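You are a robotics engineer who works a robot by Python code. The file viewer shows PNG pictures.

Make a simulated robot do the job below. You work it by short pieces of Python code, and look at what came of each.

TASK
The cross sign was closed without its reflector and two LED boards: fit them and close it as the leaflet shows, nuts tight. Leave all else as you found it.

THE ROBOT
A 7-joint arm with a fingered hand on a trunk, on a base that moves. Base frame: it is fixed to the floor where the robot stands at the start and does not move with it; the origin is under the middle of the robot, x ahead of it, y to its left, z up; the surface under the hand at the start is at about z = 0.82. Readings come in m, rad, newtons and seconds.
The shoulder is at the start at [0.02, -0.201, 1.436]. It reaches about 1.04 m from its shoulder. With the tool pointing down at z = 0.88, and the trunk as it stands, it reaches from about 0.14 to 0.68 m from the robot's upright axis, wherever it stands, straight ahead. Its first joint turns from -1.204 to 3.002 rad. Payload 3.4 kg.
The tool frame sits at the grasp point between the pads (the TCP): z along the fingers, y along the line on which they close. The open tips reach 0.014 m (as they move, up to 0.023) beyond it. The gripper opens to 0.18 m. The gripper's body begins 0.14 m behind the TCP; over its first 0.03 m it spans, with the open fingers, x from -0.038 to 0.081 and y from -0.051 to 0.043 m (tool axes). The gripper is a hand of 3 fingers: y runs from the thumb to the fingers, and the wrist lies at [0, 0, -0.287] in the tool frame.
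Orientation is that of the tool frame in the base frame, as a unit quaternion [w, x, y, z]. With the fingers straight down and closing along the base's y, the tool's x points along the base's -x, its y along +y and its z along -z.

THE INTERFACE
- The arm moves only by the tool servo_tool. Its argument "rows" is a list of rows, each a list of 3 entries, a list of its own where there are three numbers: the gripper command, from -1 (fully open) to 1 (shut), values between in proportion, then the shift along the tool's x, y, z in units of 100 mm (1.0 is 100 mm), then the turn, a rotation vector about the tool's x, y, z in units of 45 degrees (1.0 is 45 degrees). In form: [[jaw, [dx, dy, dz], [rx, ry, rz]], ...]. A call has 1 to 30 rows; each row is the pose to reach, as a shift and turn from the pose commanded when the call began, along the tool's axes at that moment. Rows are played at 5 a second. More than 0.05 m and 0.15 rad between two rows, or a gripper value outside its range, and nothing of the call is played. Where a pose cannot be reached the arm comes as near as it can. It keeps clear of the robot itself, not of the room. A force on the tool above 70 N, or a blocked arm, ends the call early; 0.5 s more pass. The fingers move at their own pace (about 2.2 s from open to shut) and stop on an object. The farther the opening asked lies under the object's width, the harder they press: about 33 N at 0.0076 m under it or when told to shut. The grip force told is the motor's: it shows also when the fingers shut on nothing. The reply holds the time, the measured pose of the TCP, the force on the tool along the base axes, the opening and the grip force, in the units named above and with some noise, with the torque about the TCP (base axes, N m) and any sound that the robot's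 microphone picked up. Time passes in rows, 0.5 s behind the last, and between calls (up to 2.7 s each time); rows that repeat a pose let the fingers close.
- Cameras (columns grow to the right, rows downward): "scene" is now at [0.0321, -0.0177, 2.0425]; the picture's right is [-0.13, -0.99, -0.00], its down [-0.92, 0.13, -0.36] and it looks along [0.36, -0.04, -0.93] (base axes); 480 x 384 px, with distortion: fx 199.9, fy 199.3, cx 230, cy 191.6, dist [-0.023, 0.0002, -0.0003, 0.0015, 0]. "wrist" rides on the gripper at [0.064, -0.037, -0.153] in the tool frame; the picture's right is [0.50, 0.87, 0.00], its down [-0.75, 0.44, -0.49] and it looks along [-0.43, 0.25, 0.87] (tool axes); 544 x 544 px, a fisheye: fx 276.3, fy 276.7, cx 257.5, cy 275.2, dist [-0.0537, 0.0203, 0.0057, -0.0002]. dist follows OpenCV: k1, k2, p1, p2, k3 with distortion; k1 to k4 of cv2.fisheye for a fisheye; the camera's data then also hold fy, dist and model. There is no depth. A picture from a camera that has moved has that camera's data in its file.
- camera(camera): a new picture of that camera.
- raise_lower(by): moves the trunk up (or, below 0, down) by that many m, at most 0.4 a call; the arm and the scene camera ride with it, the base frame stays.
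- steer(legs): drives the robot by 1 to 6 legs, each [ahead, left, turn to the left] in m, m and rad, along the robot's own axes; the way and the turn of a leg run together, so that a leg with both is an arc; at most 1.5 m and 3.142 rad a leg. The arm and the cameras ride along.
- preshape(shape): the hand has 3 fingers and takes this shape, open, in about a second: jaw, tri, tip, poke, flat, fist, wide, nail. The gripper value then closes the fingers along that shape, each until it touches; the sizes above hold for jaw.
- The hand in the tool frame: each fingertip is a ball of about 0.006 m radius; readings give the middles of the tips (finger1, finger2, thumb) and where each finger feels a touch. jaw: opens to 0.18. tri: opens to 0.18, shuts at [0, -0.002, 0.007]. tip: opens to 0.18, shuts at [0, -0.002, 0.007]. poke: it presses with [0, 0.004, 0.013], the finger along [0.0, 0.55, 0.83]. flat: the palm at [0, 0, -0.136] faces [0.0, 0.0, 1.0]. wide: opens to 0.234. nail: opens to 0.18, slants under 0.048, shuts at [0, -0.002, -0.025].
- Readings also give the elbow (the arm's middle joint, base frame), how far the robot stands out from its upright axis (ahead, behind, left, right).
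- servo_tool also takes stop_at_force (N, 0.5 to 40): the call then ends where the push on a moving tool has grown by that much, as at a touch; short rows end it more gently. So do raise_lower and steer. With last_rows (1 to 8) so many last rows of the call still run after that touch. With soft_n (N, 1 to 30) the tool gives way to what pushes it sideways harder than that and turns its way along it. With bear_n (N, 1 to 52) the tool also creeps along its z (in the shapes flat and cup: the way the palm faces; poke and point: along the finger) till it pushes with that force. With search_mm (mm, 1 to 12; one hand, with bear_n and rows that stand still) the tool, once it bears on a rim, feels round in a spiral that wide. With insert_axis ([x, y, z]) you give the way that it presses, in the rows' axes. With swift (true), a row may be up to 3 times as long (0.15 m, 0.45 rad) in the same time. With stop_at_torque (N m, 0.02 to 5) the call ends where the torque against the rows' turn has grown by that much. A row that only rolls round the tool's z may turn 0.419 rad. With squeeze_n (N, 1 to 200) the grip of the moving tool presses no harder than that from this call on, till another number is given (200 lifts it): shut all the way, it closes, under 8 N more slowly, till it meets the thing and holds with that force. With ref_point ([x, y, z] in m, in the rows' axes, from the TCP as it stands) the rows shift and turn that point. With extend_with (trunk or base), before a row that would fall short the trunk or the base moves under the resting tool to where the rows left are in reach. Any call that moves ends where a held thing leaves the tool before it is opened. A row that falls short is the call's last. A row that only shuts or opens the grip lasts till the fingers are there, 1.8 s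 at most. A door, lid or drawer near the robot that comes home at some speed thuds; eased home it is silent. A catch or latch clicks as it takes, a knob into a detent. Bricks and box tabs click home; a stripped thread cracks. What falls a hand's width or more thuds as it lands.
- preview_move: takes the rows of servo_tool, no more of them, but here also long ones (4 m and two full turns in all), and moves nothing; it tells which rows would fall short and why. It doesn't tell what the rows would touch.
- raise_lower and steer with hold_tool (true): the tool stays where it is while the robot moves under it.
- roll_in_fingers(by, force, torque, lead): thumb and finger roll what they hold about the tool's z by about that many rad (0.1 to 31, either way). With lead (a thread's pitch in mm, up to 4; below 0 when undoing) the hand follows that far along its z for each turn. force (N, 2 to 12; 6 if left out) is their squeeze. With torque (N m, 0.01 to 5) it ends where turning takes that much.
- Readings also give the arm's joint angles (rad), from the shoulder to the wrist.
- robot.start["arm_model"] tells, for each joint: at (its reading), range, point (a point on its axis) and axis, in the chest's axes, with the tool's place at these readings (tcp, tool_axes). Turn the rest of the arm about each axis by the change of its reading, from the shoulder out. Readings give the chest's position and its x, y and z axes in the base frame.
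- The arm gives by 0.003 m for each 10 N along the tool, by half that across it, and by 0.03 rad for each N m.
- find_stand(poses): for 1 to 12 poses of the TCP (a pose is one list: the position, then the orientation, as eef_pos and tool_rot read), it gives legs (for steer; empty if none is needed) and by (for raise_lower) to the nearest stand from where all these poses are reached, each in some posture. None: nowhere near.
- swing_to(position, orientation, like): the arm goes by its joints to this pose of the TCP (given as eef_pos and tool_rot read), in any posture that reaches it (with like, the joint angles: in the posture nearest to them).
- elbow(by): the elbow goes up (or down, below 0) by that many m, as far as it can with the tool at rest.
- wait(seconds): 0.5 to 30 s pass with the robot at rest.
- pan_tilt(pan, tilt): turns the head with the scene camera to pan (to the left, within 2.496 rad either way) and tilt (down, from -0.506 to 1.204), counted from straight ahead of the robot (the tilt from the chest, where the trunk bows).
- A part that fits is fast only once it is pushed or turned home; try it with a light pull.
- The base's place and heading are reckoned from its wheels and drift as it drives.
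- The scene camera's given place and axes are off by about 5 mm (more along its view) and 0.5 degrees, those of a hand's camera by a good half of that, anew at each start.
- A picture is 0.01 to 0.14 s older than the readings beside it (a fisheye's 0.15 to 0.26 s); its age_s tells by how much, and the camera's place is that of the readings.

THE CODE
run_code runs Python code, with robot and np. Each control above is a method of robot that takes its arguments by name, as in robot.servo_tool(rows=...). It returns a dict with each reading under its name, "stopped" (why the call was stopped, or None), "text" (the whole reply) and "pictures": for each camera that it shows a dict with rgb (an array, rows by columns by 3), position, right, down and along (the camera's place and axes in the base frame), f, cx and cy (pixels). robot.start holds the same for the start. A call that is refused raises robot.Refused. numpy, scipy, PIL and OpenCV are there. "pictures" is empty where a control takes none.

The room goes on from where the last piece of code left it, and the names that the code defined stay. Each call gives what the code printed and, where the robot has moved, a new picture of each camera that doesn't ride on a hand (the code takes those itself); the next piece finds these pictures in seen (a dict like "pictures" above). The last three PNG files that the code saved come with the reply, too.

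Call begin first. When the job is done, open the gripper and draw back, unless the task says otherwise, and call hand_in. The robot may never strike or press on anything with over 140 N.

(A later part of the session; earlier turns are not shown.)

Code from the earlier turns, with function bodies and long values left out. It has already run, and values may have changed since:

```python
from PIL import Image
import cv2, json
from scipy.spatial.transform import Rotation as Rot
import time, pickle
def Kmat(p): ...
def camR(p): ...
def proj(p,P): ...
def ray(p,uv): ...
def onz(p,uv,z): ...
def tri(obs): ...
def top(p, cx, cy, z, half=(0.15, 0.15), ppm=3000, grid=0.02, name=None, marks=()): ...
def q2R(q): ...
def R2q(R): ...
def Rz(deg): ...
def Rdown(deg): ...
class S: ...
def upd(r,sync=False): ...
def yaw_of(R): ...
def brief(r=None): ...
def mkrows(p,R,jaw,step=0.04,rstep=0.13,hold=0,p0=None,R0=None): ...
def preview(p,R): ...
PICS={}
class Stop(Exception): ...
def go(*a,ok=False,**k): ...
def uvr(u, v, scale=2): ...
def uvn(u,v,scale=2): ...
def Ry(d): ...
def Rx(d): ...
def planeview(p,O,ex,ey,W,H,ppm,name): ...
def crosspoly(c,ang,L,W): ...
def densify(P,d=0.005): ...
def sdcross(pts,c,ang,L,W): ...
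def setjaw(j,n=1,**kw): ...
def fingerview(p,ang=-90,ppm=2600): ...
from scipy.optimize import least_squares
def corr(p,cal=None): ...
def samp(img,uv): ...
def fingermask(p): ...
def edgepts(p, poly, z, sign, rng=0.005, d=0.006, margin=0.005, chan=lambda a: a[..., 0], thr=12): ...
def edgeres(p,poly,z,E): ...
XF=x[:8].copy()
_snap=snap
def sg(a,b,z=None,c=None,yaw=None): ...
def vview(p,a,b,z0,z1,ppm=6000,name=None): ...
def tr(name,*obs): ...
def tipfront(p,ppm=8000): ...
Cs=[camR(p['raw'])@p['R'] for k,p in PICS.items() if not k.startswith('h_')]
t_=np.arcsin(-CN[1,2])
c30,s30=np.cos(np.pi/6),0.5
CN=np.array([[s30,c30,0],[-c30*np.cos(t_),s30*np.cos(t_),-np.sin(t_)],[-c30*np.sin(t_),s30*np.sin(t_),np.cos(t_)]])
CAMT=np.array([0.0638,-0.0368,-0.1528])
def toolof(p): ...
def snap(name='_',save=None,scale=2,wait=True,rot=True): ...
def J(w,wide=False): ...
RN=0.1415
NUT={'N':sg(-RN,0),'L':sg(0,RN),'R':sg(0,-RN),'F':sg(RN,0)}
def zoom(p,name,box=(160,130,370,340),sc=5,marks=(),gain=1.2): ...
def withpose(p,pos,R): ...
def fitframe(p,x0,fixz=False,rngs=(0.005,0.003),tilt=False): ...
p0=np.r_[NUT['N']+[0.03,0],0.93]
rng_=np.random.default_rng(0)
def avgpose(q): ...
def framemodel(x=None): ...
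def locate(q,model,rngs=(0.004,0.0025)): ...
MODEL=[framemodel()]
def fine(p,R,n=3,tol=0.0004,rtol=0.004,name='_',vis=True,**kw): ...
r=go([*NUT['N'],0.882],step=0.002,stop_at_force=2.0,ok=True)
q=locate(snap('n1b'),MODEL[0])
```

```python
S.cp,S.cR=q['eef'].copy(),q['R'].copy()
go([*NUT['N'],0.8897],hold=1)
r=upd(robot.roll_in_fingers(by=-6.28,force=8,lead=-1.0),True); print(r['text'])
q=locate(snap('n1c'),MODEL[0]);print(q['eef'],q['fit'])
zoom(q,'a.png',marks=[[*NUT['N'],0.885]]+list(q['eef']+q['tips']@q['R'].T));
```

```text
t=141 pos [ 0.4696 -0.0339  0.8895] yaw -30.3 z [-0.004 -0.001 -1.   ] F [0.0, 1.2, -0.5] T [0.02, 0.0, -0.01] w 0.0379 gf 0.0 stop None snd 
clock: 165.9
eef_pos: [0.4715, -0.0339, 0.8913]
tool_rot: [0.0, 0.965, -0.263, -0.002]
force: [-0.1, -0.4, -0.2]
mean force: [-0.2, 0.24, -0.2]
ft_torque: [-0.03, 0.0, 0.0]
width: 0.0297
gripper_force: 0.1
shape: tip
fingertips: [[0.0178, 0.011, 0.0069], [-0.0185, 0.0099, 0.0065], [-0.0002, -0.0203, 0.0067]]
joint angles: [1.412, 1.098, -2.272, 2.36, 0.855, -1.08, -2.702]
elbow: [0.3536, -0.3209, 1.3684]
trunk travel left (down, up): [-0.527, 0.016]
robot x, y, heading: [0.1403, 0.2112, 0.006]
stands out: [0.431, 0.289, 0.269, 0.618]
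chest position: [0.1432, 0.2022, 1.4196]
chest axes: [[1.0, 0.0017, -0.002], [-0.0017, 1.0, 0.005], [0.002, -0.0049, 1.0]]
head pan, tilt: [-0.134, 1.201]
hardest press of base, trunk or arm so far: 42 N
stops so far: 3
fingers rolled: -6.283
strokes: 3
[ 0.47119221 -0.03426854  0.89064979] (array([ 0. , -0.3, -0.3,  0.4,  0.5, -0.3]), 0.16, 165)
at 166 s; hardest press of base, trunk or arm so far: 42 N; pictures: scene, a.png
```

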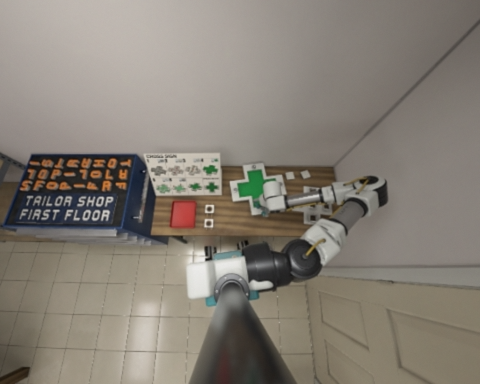

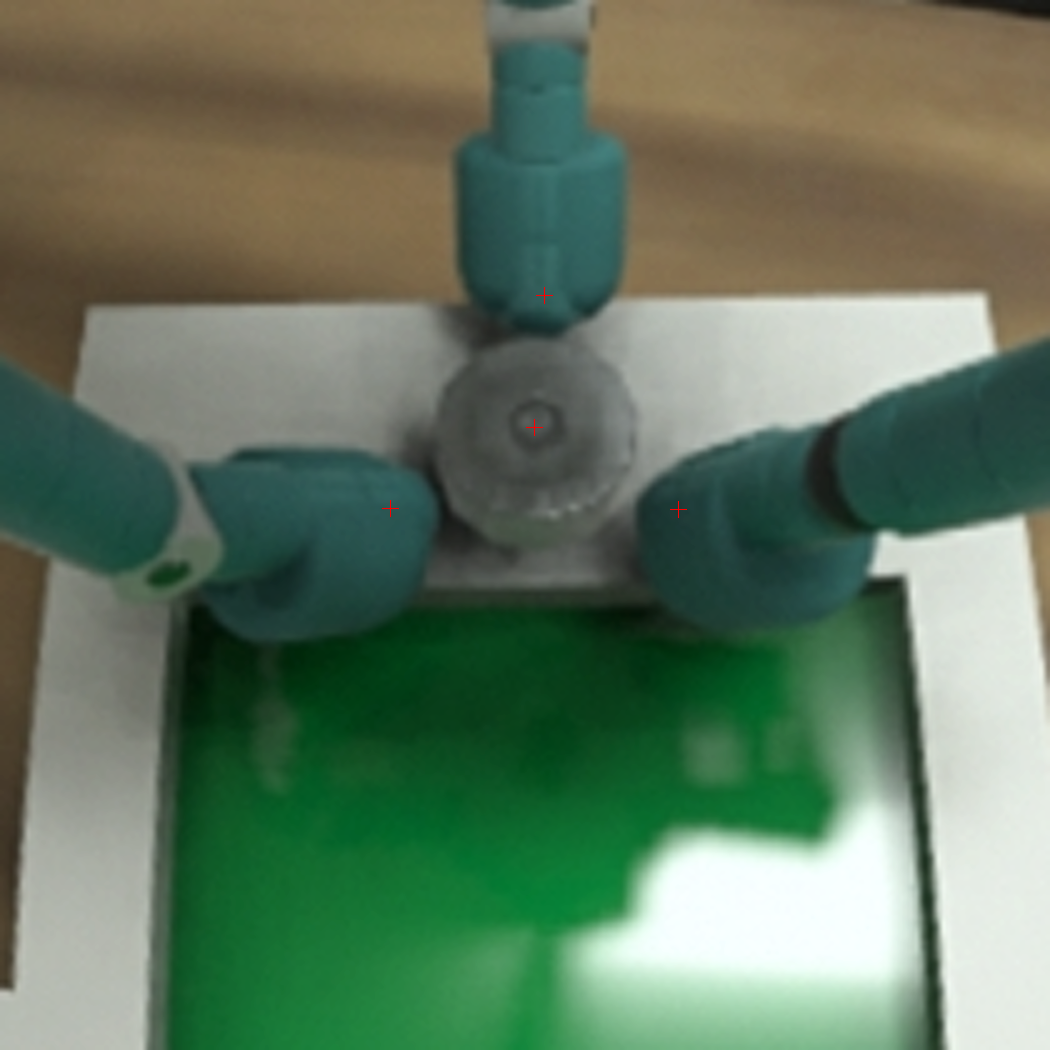

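```python
def nutview(qs,c,zs,name):
    out=[]
    for q in qs:
        row=[]
        for z in zs:
            im=top(q,c[0],c[1],z,half=(0.018,0.018),ppm=7000,grid=0); im=np.ascontiguousarray(np.clip(im*1.4,0,255).astype(np.uint8))
            cv2.circle(im,(126,126),int(0.0125*7000),(255,0,0),1); cv2.putText(im,'%.4f'%z,(2,14),0,0.5,(255,255,0),1); row.append(im)
        out.append(np.hstack(row))
    Image.fromarray(np.vstack(out)).save(name)
nutview([locate(PICS['n1b'],MODEL[0]),q],NUT['N'],[0.884,0.885,0.886,0.887,0.888],'a.png')
```

```text
at 166 s; hardest press of base, trunk or arm so far: 42 N; pictures: a.png
```

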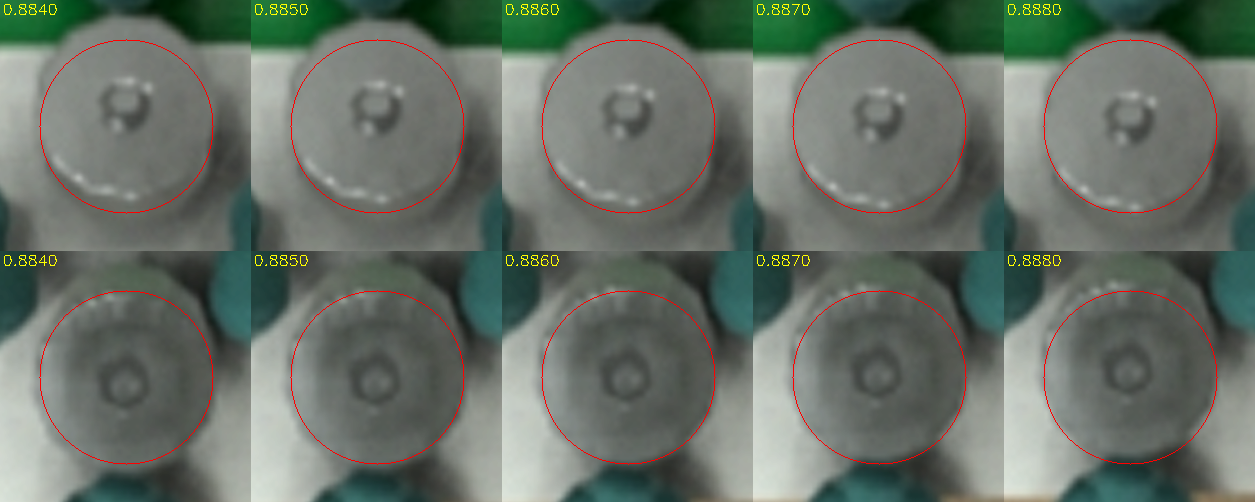

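```python
RN=0.1408
NUT={'N':sg(-RN,0),'L':sg(0,RN),'R':sg(0,-RN),'F':sg(RN,0)}
S.jaw=J(S.last['width']); S.cp,S.cR=q['eef'].copy(),q['R'].copy()
go([*NUT['N'],0.8900],hold=1)
r=upd(robot.roll_in_fingers(by=-18.85,force=8,lead=-1.0),True); print(r['text'])
q=locate(snap('n1d'),MODEL[0]);print(q['eef'],q['fit'],yaw_of(q['R']))
zoom(q,'a.png',marks=[[*NUT['N'],0.885]]+list(q['eef']+q['tips']@q['R'].T));
nutview([locate(PICS['n1c'],MODEL[0]),q],NUT['N'],[0.886,0.888,0.890,0.892,0.894],'b.png')
```

```text
t=167 pos [ 0.4715 -0.0343  0.8894] yaw 149.5 z [-0.004  0.001 -1.   ] F [0.0, -0.3, 0.3] T [0.01, -0.05, -0.02] w 0.0297 gf 0.1 stop None snd 
clock: 240.1
eef_pos: [0.4713, -0.0347, 0.8914]
tool_rot: [0.007, 0.965, -0.263, -0.003]
force: [-1.0, -0.2, 0.6]
mean force: [-0.15, 0.06, -0.04]
ft_torque: [-0.02, -0.02, -0.02]
width: 0.0296
gripper_force: 0.1
shape: tip
fingertips: [[0.0184, 0.0107, 0.0067], [-0.0197, 0.0105, 0.0082], [0.0001, -0.0212, 0.0076]]
joint angles: [0.796, 1.147, -1.564, 2.356, 0.84, -1.346, -2.875]
elbow: [0.2936, -0.3283, 1.2877]
trunk travel left (down, up): [-0.525, 0.017]
robot x, y, heading: [0.1402, 0.2112, 0.006]
stands out: [0.432, 0.289, 0.269, 0.611]
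chest position: [0.1428, 0.2022, 1.4196]
chest axes: [[1.0, 0.0017, -0.0018], [-0.0017, 1.0, 0.0049], [0.0018, -0.0049, 1.0]]
head pan, tilt: [-0.134, 1.201]
hardest press of base, trunk or arm so far: 42 N
stops so far: 3
fingers rolled: -15.708
strokes: 6
[ 0.47136362 -0.03424783  0.89123877] (array([-0.1,  0.4, -0.1,  0.2,  0.7, -1.4]), 0.14, 164) 149.48301551790985
at 241 s; hardest press of base, trunk or arm so far: 42 N; pictures: scene, a.png, b.png
```

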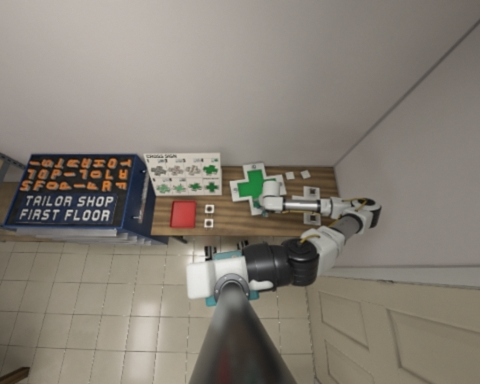

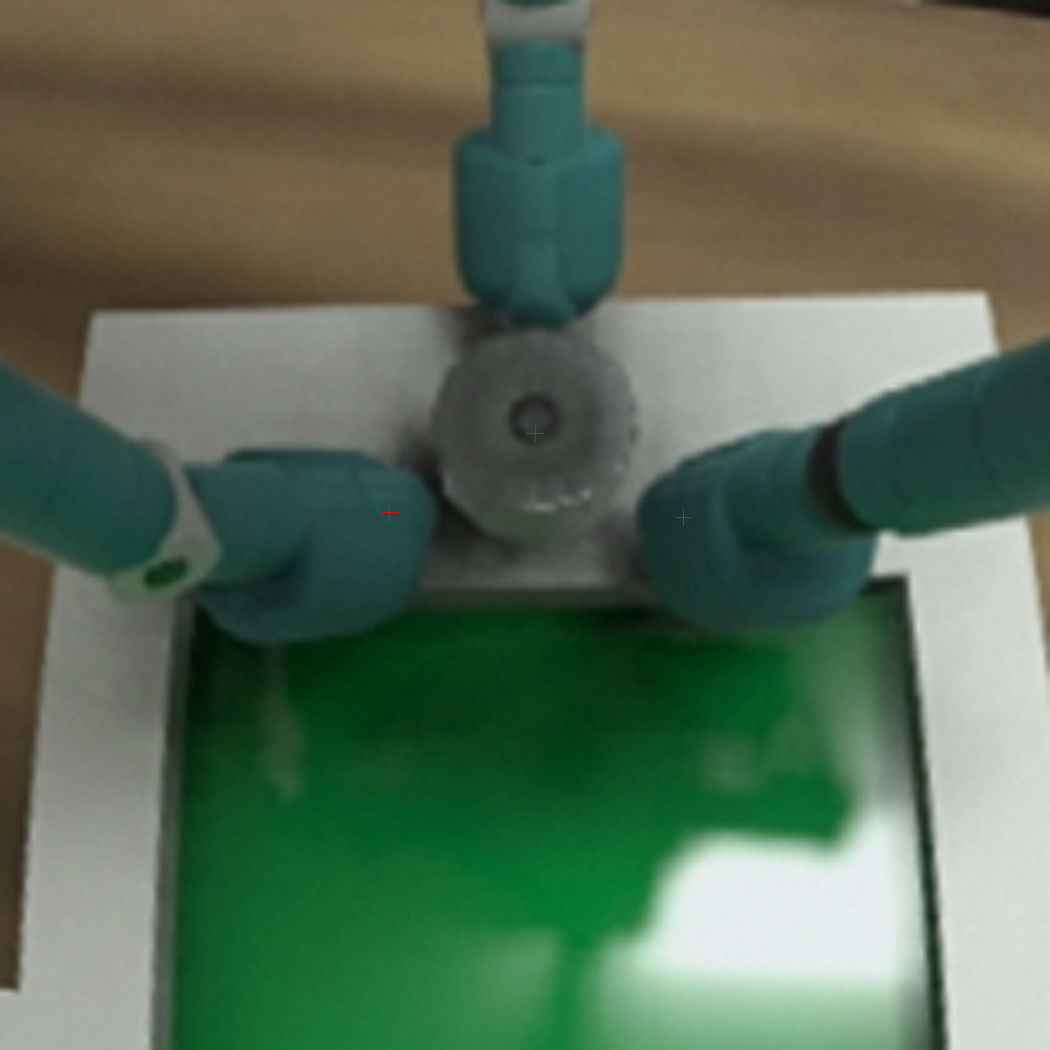

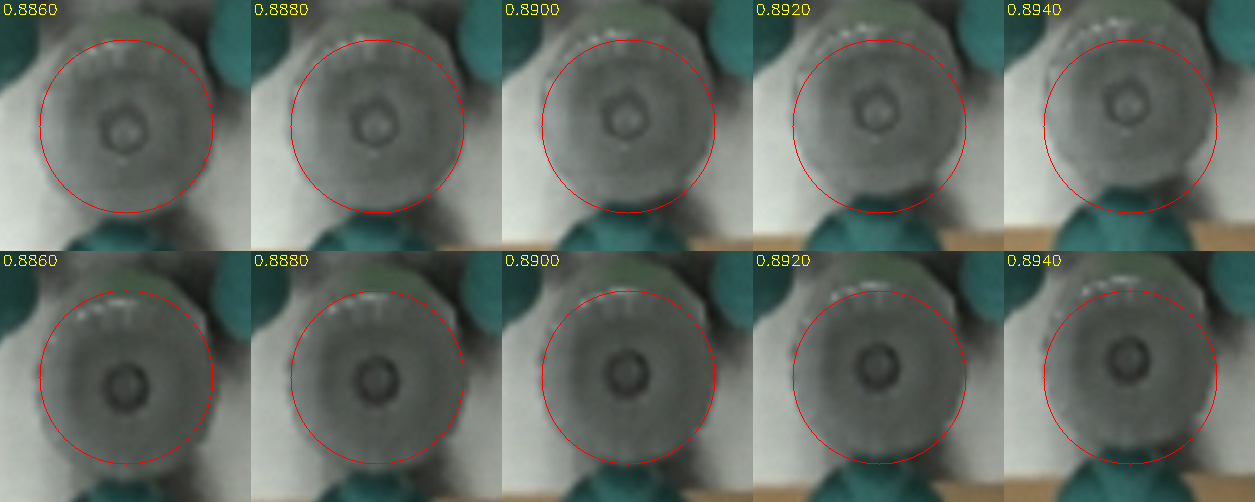

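```python
def rows_do(rows,ok=False,**kw):
    r=robot.servo_tool(rows=rows,**kw); S.jaw=rows[-1][0]
    if r['stopped'] or 'bear_n' in kw or 'soft_n' in kw: upd(r,True)
    else:
        l=rows[-1]; S.cp=S.cp+S.cR@np.array(l[1])/10; S.cR=S.cR@Rot.from_rotvec(np.array(l[2])*np.pi/4).as_matrix(); upd(r)
    if 'leant' in r['text']: print('LEANT',r['text'])
    if r['stopped'] and not ok: raise Stop(r['text'])
    return r
def rollrows(ang,jaw,dz=0.0,per=0.4,hold=0):
    n=int(np.ceil(abs(ang)/per))
    rows=[[jaw,[0,0,dz*10*i/n],[0,0,ang/(np.pi/4)*i/n]] for i in range(1,n+1)]
    return rows+[rows[-1]]*hold
def mf(r): return np.array(r.get('mean force',r['force']))
t0=time.time()
S.cp,S.cR=q['eef'].copy(),q['R'].copy()
OPEN=J(0.032)
go([*NUT['N'],0.8925],Rdown(yaw_of(q['R'])),jaw=OPEN,hold=1)
for a in (2.8,2.75):
    r=rows_do(rollrows(a,OPEN)); brief(r)
print(r['joint angles'])
q=locate(snap('n1e'),MODEL[0]);print(q['eef']-np.r_[NUT['N'],0],q['fit'],yaw_of(q['R']),q['R'][:,2])
r=setjaw(1,1,squeeze_n=10); print(r['text'])
print(time.time()-t0)
```

```text
t=241 pos [ 0.4704 -0.0368  0.8926] yaw 149.6 z [-0.003 -0.003 -1.   ] F [1.5, -0.2, -0.9] T [-0.02, -0.02, -0.01] w 0.0296 gf 0.2 stop None snd 
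t=243 pos [ 0.471  -0.0354  0.8937] yaw -10.9 z [ 0.     0.002 -1.   ] F [0.0, -0.7, -0.9] T [0.02, 0.01, 0.0] w 0.0296 gf 0.0 stop None snd 
t=245 pos [ 0.4706 -0.0358  0.8931] yaw -168.5 z [ 0.002  0.002 -1.   ] F [-0.1, 0.0, 1.4] T [0.01, 0.02, -0.02] w 0.0296 gf 0.1 stop None snd 
[0.103, 0.941, -0.747, 2.351, 0.717, -1.649, 2.398]
[ 2.18058317e-04 -2.90055209e-04  8.93074541e-01] (array([ 0.3,  0.9,  0.1, -0. ,  1.4, -0.4]), 0.1, 180) -168.51236895554524 [ 0.00176831  0.00171521 -0.99999697]
clock: 247.1
eef_pos: [0.4701, -0.0353, 0.8926]
tool_rot: [-0.001, 0.995, 0.101, 0.002]
force: [-1.4, 1.0, 0.7]
mean force: [-0.52, 0.26, 0.07]
ft_torque: [-0.01, 0.0, -0.02]
width: 0.0212
gripper_force: 9.8
shape: tip
fingertips: [[0.0131, 0.0078, 0.0072], [-0.0135, 0.0067, 0.0074], [0.0001, -0.0156, 0.0068]]
touch: [[0.0114, 0.0066, 0.0076], [-0.0105, 0.0077, 0.0064], [0.0002, -0.0124, 0.0072]]
joint angles: [0.101, 0.941, -0.749, 2.351, 0.716, -1.648, 2.398]
elbow: [0.2115, -0.2912, 1.1826]
joints allow a turn about the tool's z of: [1.047, -5.76]
trunk travel left (down, up): [-0.525, 0.017]
robot x, y, heading: [0.1402, 0.2112, 0.006]
stands out: [0.406, 0.29, 0.269, 0.585]
chest position: [0.142, 0.2024, 1.4197]
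chest axes: [[1.0, 0.0017, -0.0013], [-0.0017, 1.0, 0.0046], [0.0014, -0.0046, 1.0]]
head pan, tilt: [-0.134, 1.201]
hardest press of base, trunk or arm so far: 42 N
stops so far: 3
7.268518924713135
at 247 s; hardest press of base, trunk or arm so far: 42 N; pictures: scene
```

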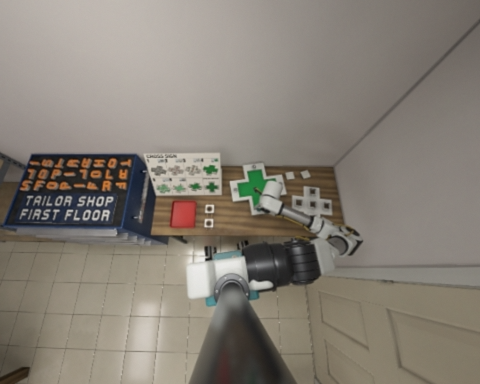

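```python
t0=time.time()
r=rows_do(rollrows(-5.0,1,dz=-0.0008,hold=2)); brief(r); print(mf(r),r['joint angles'],r['elbow'])
r=rows_do([[1,[0,0,-0.01],[0,0,0]]]+[[1,[0,0,-0.02],[0,0,0]]]*3); brief(r); print(mf(r),r['fingertips'],r.get('touch'))
r=rows_do([[1,[0,0,0.02],[0,0,0]]]*3); brief(r); print(mf(r),r['fingertips'],r.get('touch'))
print(time.time()-t0)
```

```text
t=250 pos [ 0.4698 -0.0339  0.895 ] yaw 118.6 z [-0.002  0.004 -1.   ] F [1.5, 3.2, -0.6] T [0.04, 0.01, -0.04] w 0.0196 gf 10.0 stop None snd 
[ 1.26  2.6  -0.2 ] [0.728, 1.159, -1.487, 2.367, 0.831, -1.346, -2.356] [0.2851, -0.3335, 1.2851]
t=251 pos [ 0.4696 -0.0342  0.8951] yaw 118.6 z [-0.002  0.004 -1.   ] F [0.6, 1.8, -0.8] T [0.02, -0.01, -0.01] w 0.0196 gf 9.8 stop None snd 
[ 1.34  2.44 -1.23] [[0.0149, 0.0076, 0.0062], [-0.0129, 0.0081, 0.0074], [0.0002, -0.0148, 0.0077]] [[0.0114, 0.006, 0.0071], [-0.0085, 0.0069, 0.0068], [0.0007, -0.012, 0.0069]]
t=252 pos [ 0.4715 -0.0331  0.8954] yaw 118.3 z [-0.002  0.001 -1.   ] F [1.4, 2.3, 1.2] T [0.05, 0.01, 0.03] w 0.0196 gf 10.0 stop None snd 
[0.8  1.98 0.37] [[0.0149, 0.0076, 0.0062], [-0.0129, 0.0081, 0.0074], [0.0002, -0.0148, 0.0077]] [[0.0119, 0.0066, 0.008], [-0.009, 0.0069, 0.0075], [0.001, -0.012, 0.0071]]
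7.234789848327637
at 252 s; hardest press of base, trunk or arm so far: 42 N; pictures: scene
```

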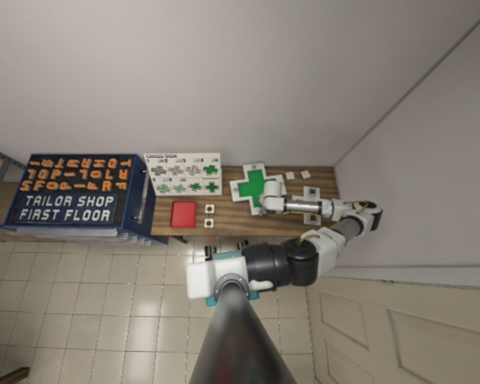

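```python
q=locate(snap('n1f'),MODEL[0]);print(q['eef']-np.r_[NUT['N'],0],q['fit'])
r=rows_do([[1,[0,0,-0.01*i],[0,0,0]] for i in range(1,9)],stop_at_force=3,ok=True); print(r['text'])
q2=locate(snap('n1g'),MODEL[0]);print(q2['eef']-np.r_[NUT['N'],0],q2['fit'],mf(S.last))
nutview([q,q2],NUT['N'],[0.888,0.890,0.892,0.894,0.896],'b.png')
```

```text
[2.32195899e-04 7.37053020e-04 8.95009637e-01] (array([-0.1, -0.9, -0.7,  0.2, -0. , -0.5]), 0.08, 184)
clock: 254.4
eef_pos: [0.4711, -0.0341, 0.9011]
tool_rot: [0.0, 0.858, -0.513, -0.001]
force: [0.4, 3.4, -1.8]
ft_torque: [0.03, 0.03, -0.01]
width: 0.0197
gripper_force: 9.6
shape: tip
fingertips: [[0.0145, 0.0081, 0.0075], [-0.015, 0.0081, 0.0071], [-0.0004, -0.0167, 0.0072]]
touch: [[0.0107, 0.0059, 0.0074], [-0.01, 0.0071, 0.0078], [0.0009, -0.0118, 0.0072]]
joint angles: [0.735, 1.166, -1.478, 2.381, 0.843, -1.358, -2.351]
elbow: [0.2853, -0.3323, 1.2874]
joints allow a turn about the tool's z of: [6.109, -0.698]
trunk travel left (down, up): [-0.525, 0.017]
robot x, y, heading: [0.1403, 0.2112, 0.006]
stands out: [0.417, 0.289, 0.269, 0.615]
chest position: [0.1439, 0.2035, 1.4178]
chest axes: [[1.0, 0.0017, -0.0019], [-0.0017, 1.0, 0.0043], [0.0019, -0.0043, 1.0]]
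head pan, tilt: [-0.134, 1.201]
hardest press of base, trunk or arm so far: 42 N
stops so far: 3
[3.35196771e-04 2.59207662e-04 9.00381180e-01] (array([ 0.1,  0. , -1. ,  0.2,  0.1, -0.6]), 0.08, 186) [ 0.88  3.01 -1.54]
at 255 s; hardest press of base, trunk or arm so far: 42 N; pictures: scene, b.png
```

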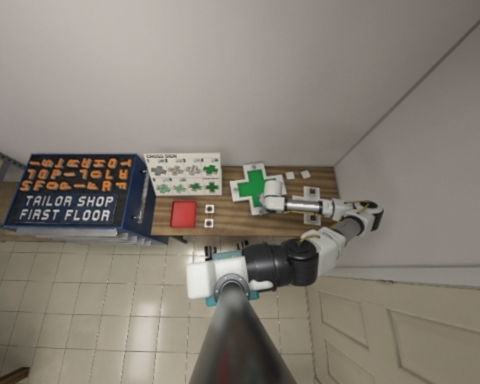

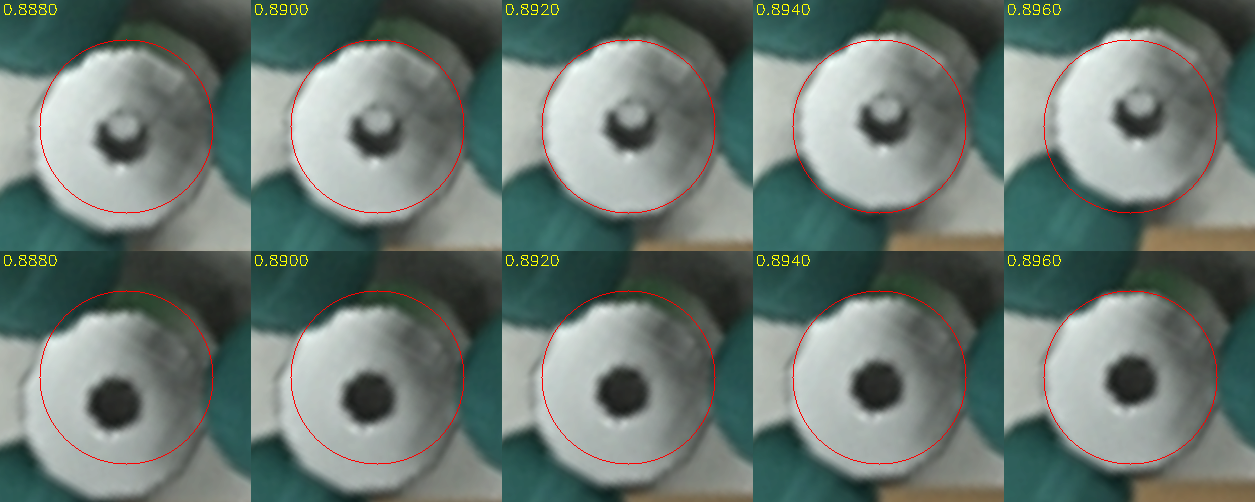

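```python
S.cp,S.cR=q2['eef'].copy(),q2['R'].copy()
r=go(S.cp+[0.0003,0.001,0.015],step=0.002,stop_at_force=5,hold=2); print(mf(r))
go(S.cp+[0.0,0.0,0.03],step=0.01)
go(S.cp+[0.03,0.03,0.0],Rdown(30),hold=2)
q=locate(snap('n1h','a.png'),MODEL[0]); print(mf(S.last),S.last['width'])
zoom(q,'b.png');
```

```text
t=257 pos [ 0.4722 -0.0332  0.9166] yaw 118.2 z [ 0. -0. -1.] F [0.4, -0.2, -0.1] T [0.01, 0.0, 0.03] w 0.0207 gf 7.4 stop None snd 
[-0.07  0.03 -0.86]
t=258 pos [ 0.4713 -0.0333  0.9464] yaw 118.2 z [ 0. -0. -1.] F [-0.3, 0.3, -0.3] T [0.0, 0.0, 0.01] w 0.0207 gf 6.4 stop None snd 
t=261 pos [ 0.5007 -0.0044  0.9468] yaw 29.9 z [ 0.003 -0.005 -1.   ] F [-0.2, -1.1, -0.7] T [-0.03, 0.0, 0.03] w 0.0198 gf 7.4 stop None snd 
[ 0.03 -0.02 -0.3 ] 0.0198
at 262 s; hardest press of base, trunk or arm so far: 42 N; pictures: scene, a.png, b.png
```

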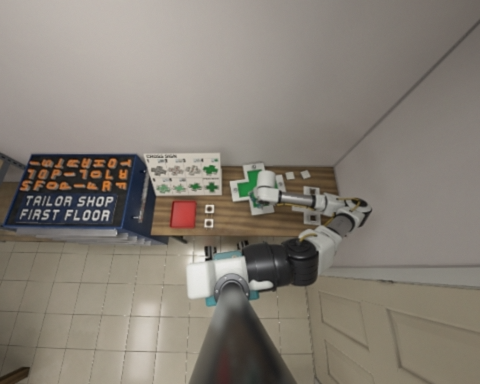

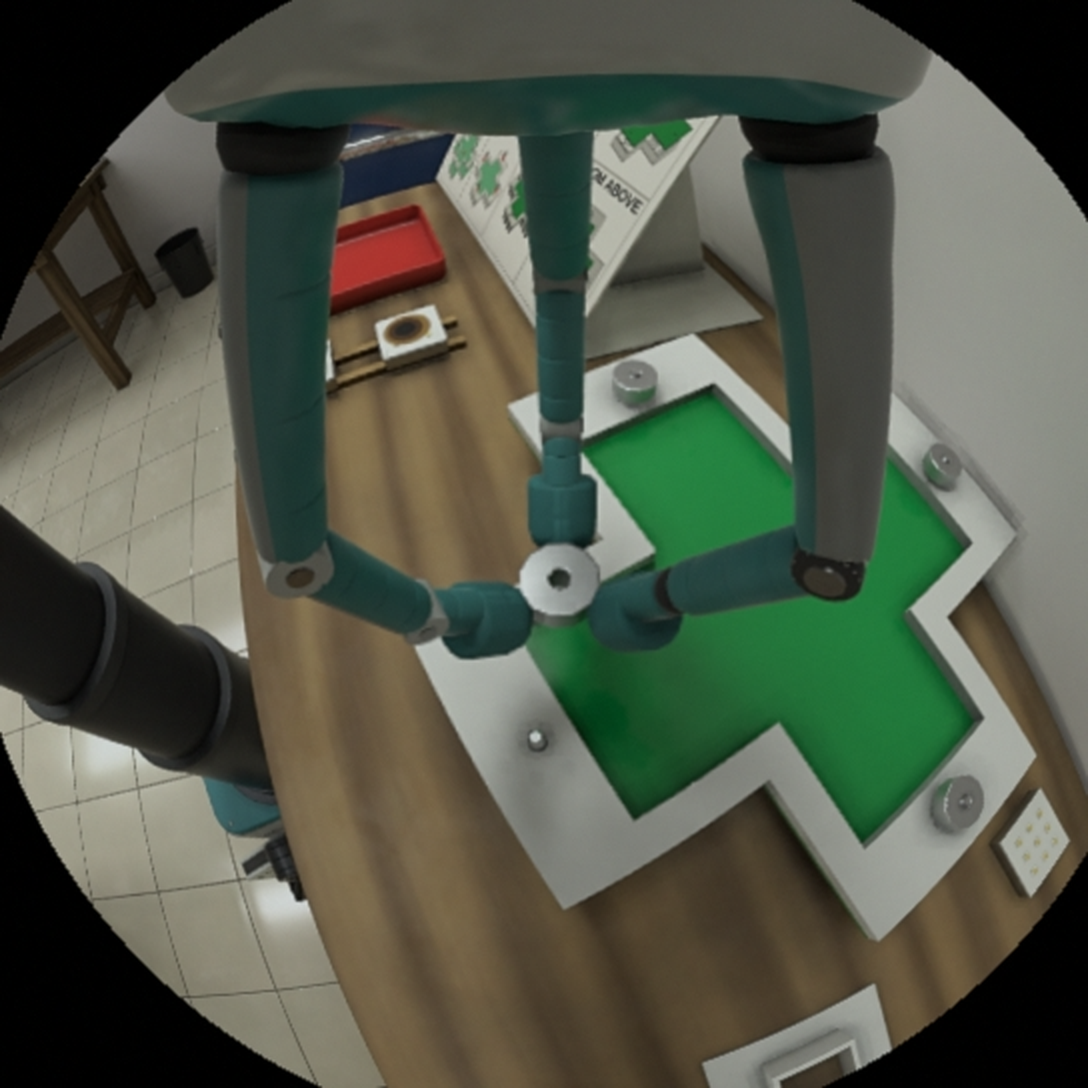

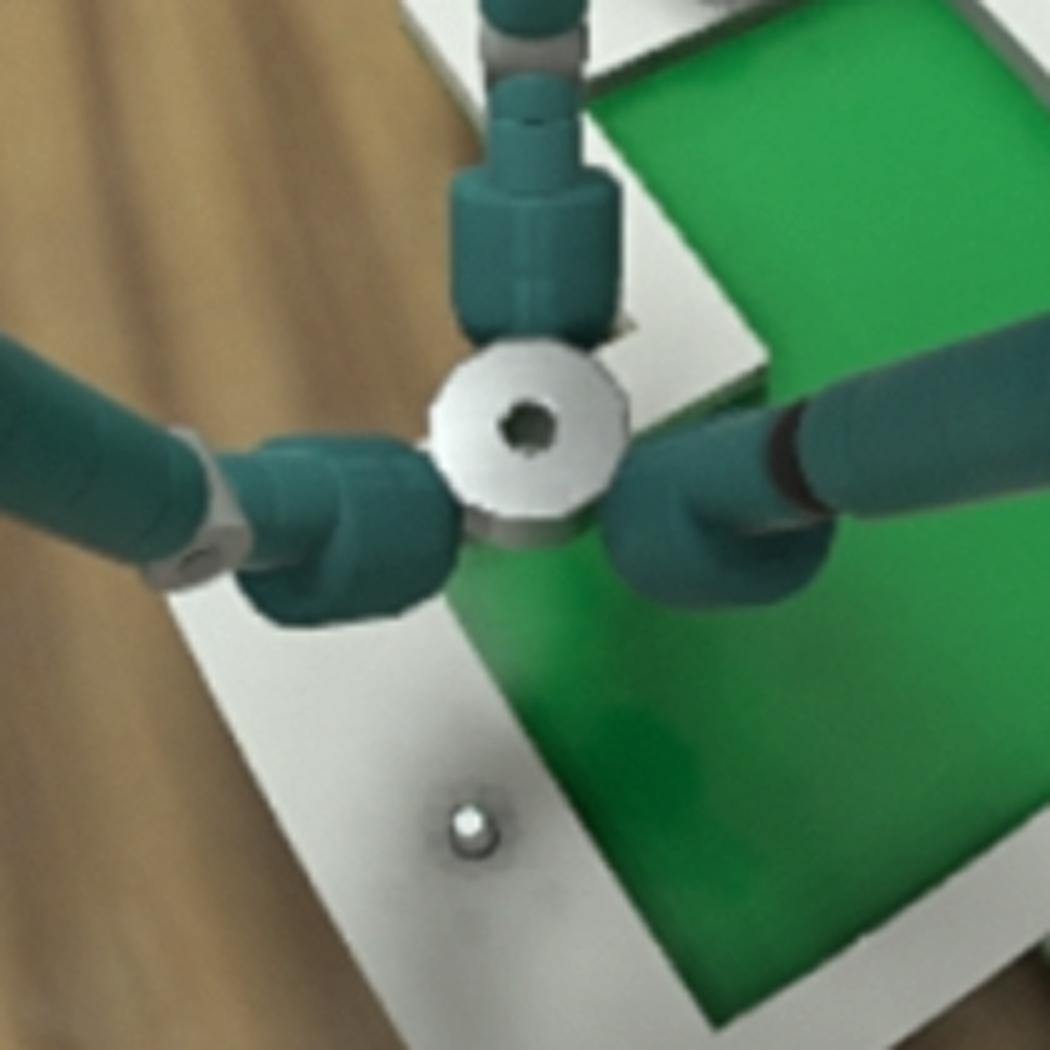

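```python
TC=np.array([0.512,0.443])
SLOT=[TC+Rz(-7.7)[:2,:2]@np.array(v) for v in ((0.03,0.028),(0.03,-0.028),(-0.035,0.028),(-0.035,-0.028))]
def putnut(k):
    go([0.52,0.15,0.95],Rdown(0),quiet=True)
    go([*SLOT[k],0.93],Rdown(-8),quiet=True)
    go([*SLOT[k],0.855],hold=2,step=0.02)
    r=go([*SLOT[k],0.832],step=0.002,stop_at_force=2,ok=True); print(r.get('touch'))
    assert r['stopped']
    setjaw(J(0.036),2)
    go(S.cp+[0,0,0.02],step=0.005,quiet=True)
    go(S.cp+[0,0,0.06],hold=1)
    return snap('tray_n%d'%k,'a.png')
putnut(0); print(S.last['joint angles'],S.last['elbow'])
```

```text
t=268 pos [0.5465 0.4661 0.8538] yaw -8.0 z [-0.    -0.004 -1.   ] F [0.3, 0.9, -1.3] T [0.02, -0.01, 0.01] w 0.0197 gf 7.0 stop None snd 
t=270 pos [0.5467 0.4643 0.8395] yaw -8.0 z [ 0.002 -0.002 -1.   ] F [-0.4, 0.1, 0.4] T [0.0, 0.0, -0.01] w 0.0208 gf 7.8 stop stopped in row 10: the force on the tool changed by as much as was asked; the commanded pose now lies on the row's line, as far along as the tool got snd 
[[0.0121, 0.0058, 0.0065], [-0.0091, 0.0076, 0.0069], [0.001, -0.0121, 0.007]]
t=274 pos [0.5478 0.4666 0.9185] yaw -8.0 z [ 0.002 -0.    -1.   ] F [0.0, -0.9, -0.2] T [0.01, -0.01, -0.04] w 0.0365 gf 0.1 stop None snd 
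[0.899, -0.187, -1.489, 1.452, 0.883, -1.679, 0.143] [0.4534, 0.1123, 1.1923]
at 274 s; hardest press of base, trunk or arm so far: 42 N; pictures: scene, a.png
```

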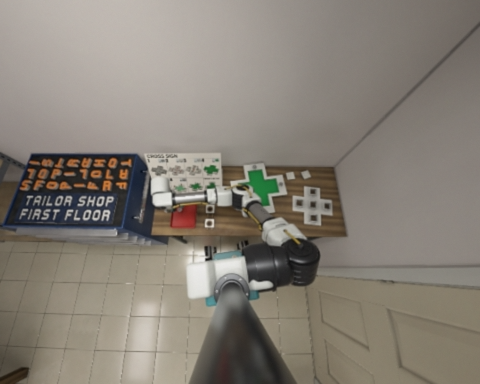

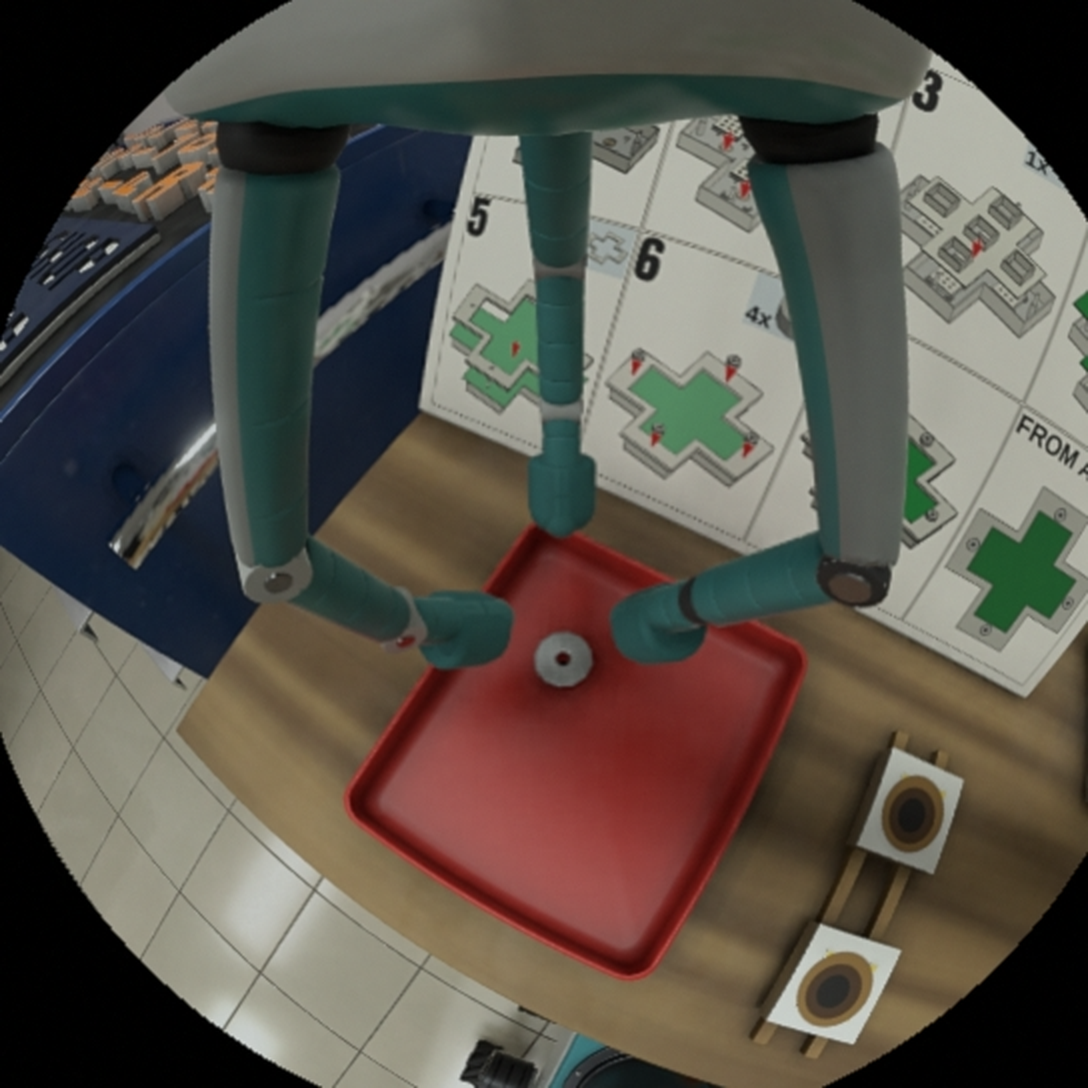

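```python
def sync(name='_'):
    q=locate(snap(name),MODEL[0]); PICS[name]=q; S.cp,S.cR=q['eef'].copy(),q['R'].copy(); return q
def roll(a,jaw=None,dz=0.0,hold=0,**kw):
    return rows_do(rollrows(a,S.jaw if jaw is None else jaw,dz=dz,hold=hold),**kw)
def level(R): return Rdown(yaw_of(R))
def centre(c,z,tol=0.0006,n=2):
    for i in range(n+1):
        q=sync(); e=np.r_[c[:2],z]-q['eef']
        if np.linalg.norm(e)<tol or i==n: break
        Rt=level(q['R']); Rt=Rt if np.linalg.norm(q['R'][:2,2])>0.008 else q['R']
        go(q['eef']+e*(1 if i==0 else 0.7),Rt,quiet=True,hold=1)
    print('centre',i,np.round(e*1000,2),q['fit'][1:]); return q
def over_nut(key,yaw=-30):
    go([*NUT[key],0.95],Rdown(yaw),jaw=J(0.036),hold=1)
    go([*NUT[key],0.908],hold=1,quiet=True)
    q=centre(NUT[key],0.908)
    r=go([*NUT[key],0.8900],step=0.004,stop_at_force=3,hold=1)
    return centre(NUT[key],0.8900)
def undo(key,nmax=7,stroke=5.0,first=0):
    z=0.8900+first*0.0008
    for i in range(first,nmax):
        setjaw(J(0.034),1) if i>first else None
        roll(2.5-S.last['joint angles'][6] if i==first else stroke,hold=1)
        centre(NUT[key],z,tol=0.001,n=1)
        r=setjaw(1,1,squeeze_n=12 if i==0 else 10)
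        r=roll(-stroke,dz=-0.0008,hold=2); z+=0.0008
        print(i,'w',r['width'],'F',mf(r),'T',r['ft_torque'],'q7',r['joint angles'][6],'elb',r['elbow'])
        if i>=3:
            q=sync('u0')
            r=rows_do([[1,[0,0,-0.01*k],[0,0,0]] for k in range(1,8)],stop_at_force=3.5,ok=True)
            q2=sync('u1'); print('  pull',r['stopped'] is not None,np.round((q2['eef']-q['eef'])*1000,1),mf(S.last),S.last['width'])
            if not r['stopped']: return True
            go(q['eef'],quiet=True,hold=1)
    return False
go([0.52,0.2,0.96],Rdown(-10))
r=upd(robot.elbow(by=0.12)); print(r['elbow'])
go([0.56,-0.1,0.96],Rdown(-30))
q=over_nut('R'); zoom(q,'a.png',marks=[[*NUT['R'],0.886]])
print(undo('R'))
nutview([PICS['u0'],PICS['u1']],NUT['R'],[0.888,0.890,0.892,0.894,0.896],'b.png')
```

```text
t=276 pos [0.5197 0.2018 0.9592] yaw -9.9 z [ 0.003  0.006 -1.   ] F [0.1, 0.3, -0.3] T [0.01, -0.02, 0.01] w 0.0365 gf 0.1 stop None snd 
[0.4963, -0.1541, 1.3173]
t=280 pos [ 0.56   -0.0989  0.9604] yaw -29.9 z [ 0.002 -0.001 -1.   ] F [0.1, 0.0, -0.4] T [0.0, 0.03, 0.01] w 0.0365 gf 0.1 stop None snd 
t=282 pos [ 0.6126 -0.1733  0.9505] yaw -29.9 z [-0.001 -0.002 -1.   ] F [-0.3, 0.4, 0.3] T [0.03, -0.01, 0.03] w 0.0365 gf 0.0 stop None snd 
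centre 2 [ 0.25  0.05 -0.3 ] (0.13, 285)
t=287 pos [ 0.613  -0.1731  0.8901] yaw -30.0 z [ 0.001 -0.002 -1.   ] F [0.3, -0.4, 0.4] T [-0.01, -0.01, 0.03] w 0.0365 gf 0.0 stop None snd 
centre 1 [ 0.14 -0.06  0.12] (0.11, 262)
centre 1 [0.4  0.31 0.15] (0.11, 173)
0 w 0.0213 F [ 0.    1.77 -0.29] T [0.01, 0.02, 0.0] q7 -2.482 elb [0.3381, -0.3292, 1.3732]
centre 0 [ 0.39  0.4  -0.27] (0.1, 171)
1 w 0.0219 F [-2.19  2.43  0.31] T [0.03, 0.06, -0.03] q7 -2.494 elb [0.3348, -0.3329, 1.3743]
centre 0 [ 0.3   0.3  -0.71] (0.11, 176)
2 w 0.0234 F [-0.26  2.91 -0.24] T [0.03, 0.01, -0.06] q7 -2.484 elb [0.3386, -0.3312, 1.3772]
centre 1 [-0.14 -1.21  0.36] (0.11, 176)
3 w 0.0233 F [ 2.4  -1.37 -0.07] T [0.02, 0.01, -0.03] q7 -2.487 elb [0.34, -0.3305, 1.3741]
  pull True [0.1 0.1 0. ] [ 2.34 -1.93 -0.47] 0.023
centre 0 [ 0.06 -0.59 -0.5 ] (0.1, 178)
4 w 0.0222 F [-0.53  0.05  0.03] T [0.01, 0.0, -0.01] q7 -2.487 elb [0.3374, -0.3326, 1.3714]
  pull True [0.1 0.  0.3] [-1.6   0.22 -0.64] 0.0215
centre 1 [-0.62  0.4  -0.1 ] (0.1, 175)
5 w 0.0212 F [-0.58  2.03 -0.01] T [0.02, 0.01, 0.0] q7 -2.498 elb [0.3366, -0.3332, 1.3754]
  pull False [0.1 0.1 7. ] [-0.86  0.91 -1.12] 0.0212
True
at 357 s; hardest press of base, trunk or arm so far: 42 N; pictures: scene, a.png, b.png
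```

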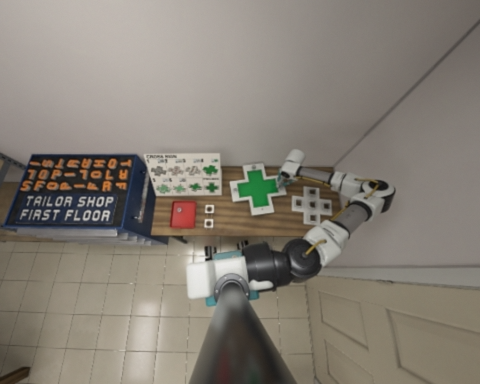

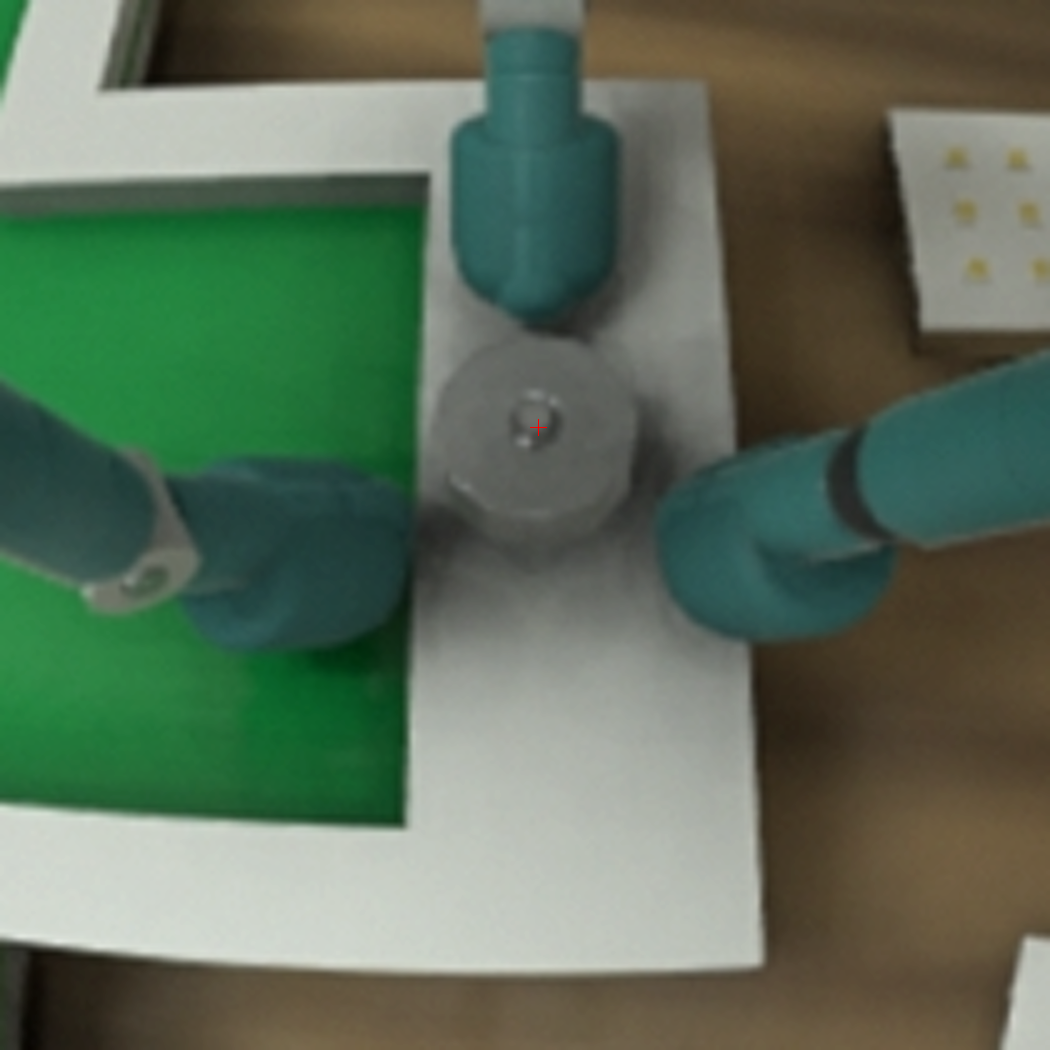

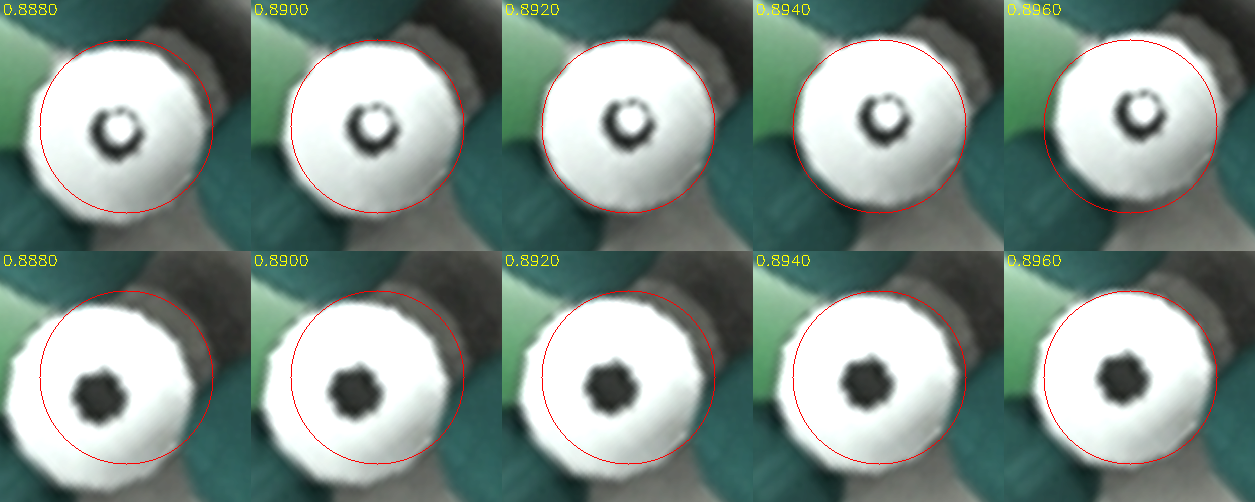

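```python
def liftnut():
    r=go(S.cp+[0,0,0.012],step=0.002,stop_at_force=5,hold=1)
    go(S.cp+[0,0,0.04],step=0.015,quiet=True)
    roll(-S.last['joint angles'][6]*0.9)
    assert 0.018<S.last['width']<0.026
liftnut()
putnut(1)
go([0.52,0.2,0.96],Rdown(-10))
print(S.last['elbow'])
go([0.56,0.11,0.96],Rdown(-30))
q=over_nut('L'); zoom(q,'b.png',marks=[[*NUT['L'],0.886]])
print(S.last['text'])
```

```text
t=359 pos [ 0.6126 -0.1744  0.9138] yaw 101.2 z [-0.003  0.003 -1.   ] F [-0.1, 0.1, -0.9] T [-0.02, -0.01, -0.02] w 0.0216 gf 6.8 stop None snd 
t=369 pos [0.5369 0.4091 0.8522] yaw -7.9 z [ 0.002 -0.002 -1.   ] F [0.1, 0.4, -0.8] T [-0.01, 0.02, 0.0] w 0.0221 gf 6.7 stop None snd 
t=371 pos [0.5353 0.4099 0.8396] yaw -7.9 z [ 0.002 -0.002 -1.   ] F [-0.1, 0.7, -1.1] T [0.01, 0.01, 0.0] w 0.022 gf 7.5 stop stopped in row 9: the force on the tool changed by as much as was asked; the commanded pose now lies on the row's line, as far along as the tool got snd 
[[0.01, 0.0063, 0.0067], [-0.0096, 0.0075, 0.0072], [0.0007, -0.0143, 0.0067]]
t=375 pos [0.5343 0.4098 0.9189] yaw -7.9 z [ 0.004 -0.    -1.   ] F [0.0, -0.5, -0.5] T [0.0, 0.02, -0.01] w 0.0355 gf 0.0 stop None snd 
t=378 pos [0.5203 0.2012 0.959 ] yaw -9.9 z [-0.003 -0.006 -1.   ] F [1.3, 0.2, -0.1] T [0.0, 0.01, 0.04] w 0.0355 gf 0.0 stop None snd 
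[0.4931, -0.1559, 1.3126]
t=379 pos [0.5577 0.1107 0.961 ] yaw -30.0 z [ 0.001  0.002 -1.   ] F [-0.7, -0.4, 0.2] T [0.0, -0.03, 0.01] w 0.0355 gf 0.1 stop None snd 
t=380 pos [0.6088 0.1064 0.9512] yaw -30.0 z [ 0.  0. -1.] F [-0.2, 0.2, -0.8] T [0.02, -0.01, -0.01] w 0.0355 gf 0.0 stop None snd 
centre 1 [ 0.42 -0.3  -0.25] (0.13, 267)
t=384 pos [0.6127 0.1083 0.8897] yaw -30.1 z [-0.001 -0.002 -1.   ] F [-0.8, -0.4, -1.1] T [-0.03, 0.01, -0.02] w 0.0355 gf 0.0 stop None snd 
centre 2 [-0.26  0.49 -0.38] (0.13, 240)
clock: 386.6
eef_pos: [0.6107, 0.1061, 0.8906]
tool_rot: [0.0, 0.259, 0.966, -0.001]
force: [0.3, 0.1, 0.6]
mean force: [0.05, -0.22, -0.3]
ft_torque: [-0.01, 0.0, 0.01]
width: 0.0355
gripper_force: 0.1
shape: tip
fingertips: [[0.0209, 0.0118, 0.0074], [-0.0214, 0.0125, 0.0063], [0.0003, -0.0232, 0.0069]]
joint angles: [1.192, 0.667, -1.794, 1.965, 1.1, -1.286, 0.358]
elbow: [0.4577, -0.2032, 1.2927]
trunk travel left (down, up): [-0.525, 0.017]
robot x, y, heading: [0.1402, 0.2112, 0.006]
stands out: [0.542, 0.289, 0.269, 0.493]
chest position: [0.1448, 0.2042, 1.4202]
chest axes: [[1.0, 0.0017, -0.0028], [-0.0017, 1.0, 0.0037], [0.0028, -0.0037, 1.0]]
head pan, tilt: [-0.134, 1.201]
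hardest press of base, trunk or arm so far: 42 N
stops so far: 3
at 387 s; hardest press of base, trunk or arm so far: 42 N; pictures: scene, a.png, b.png
```

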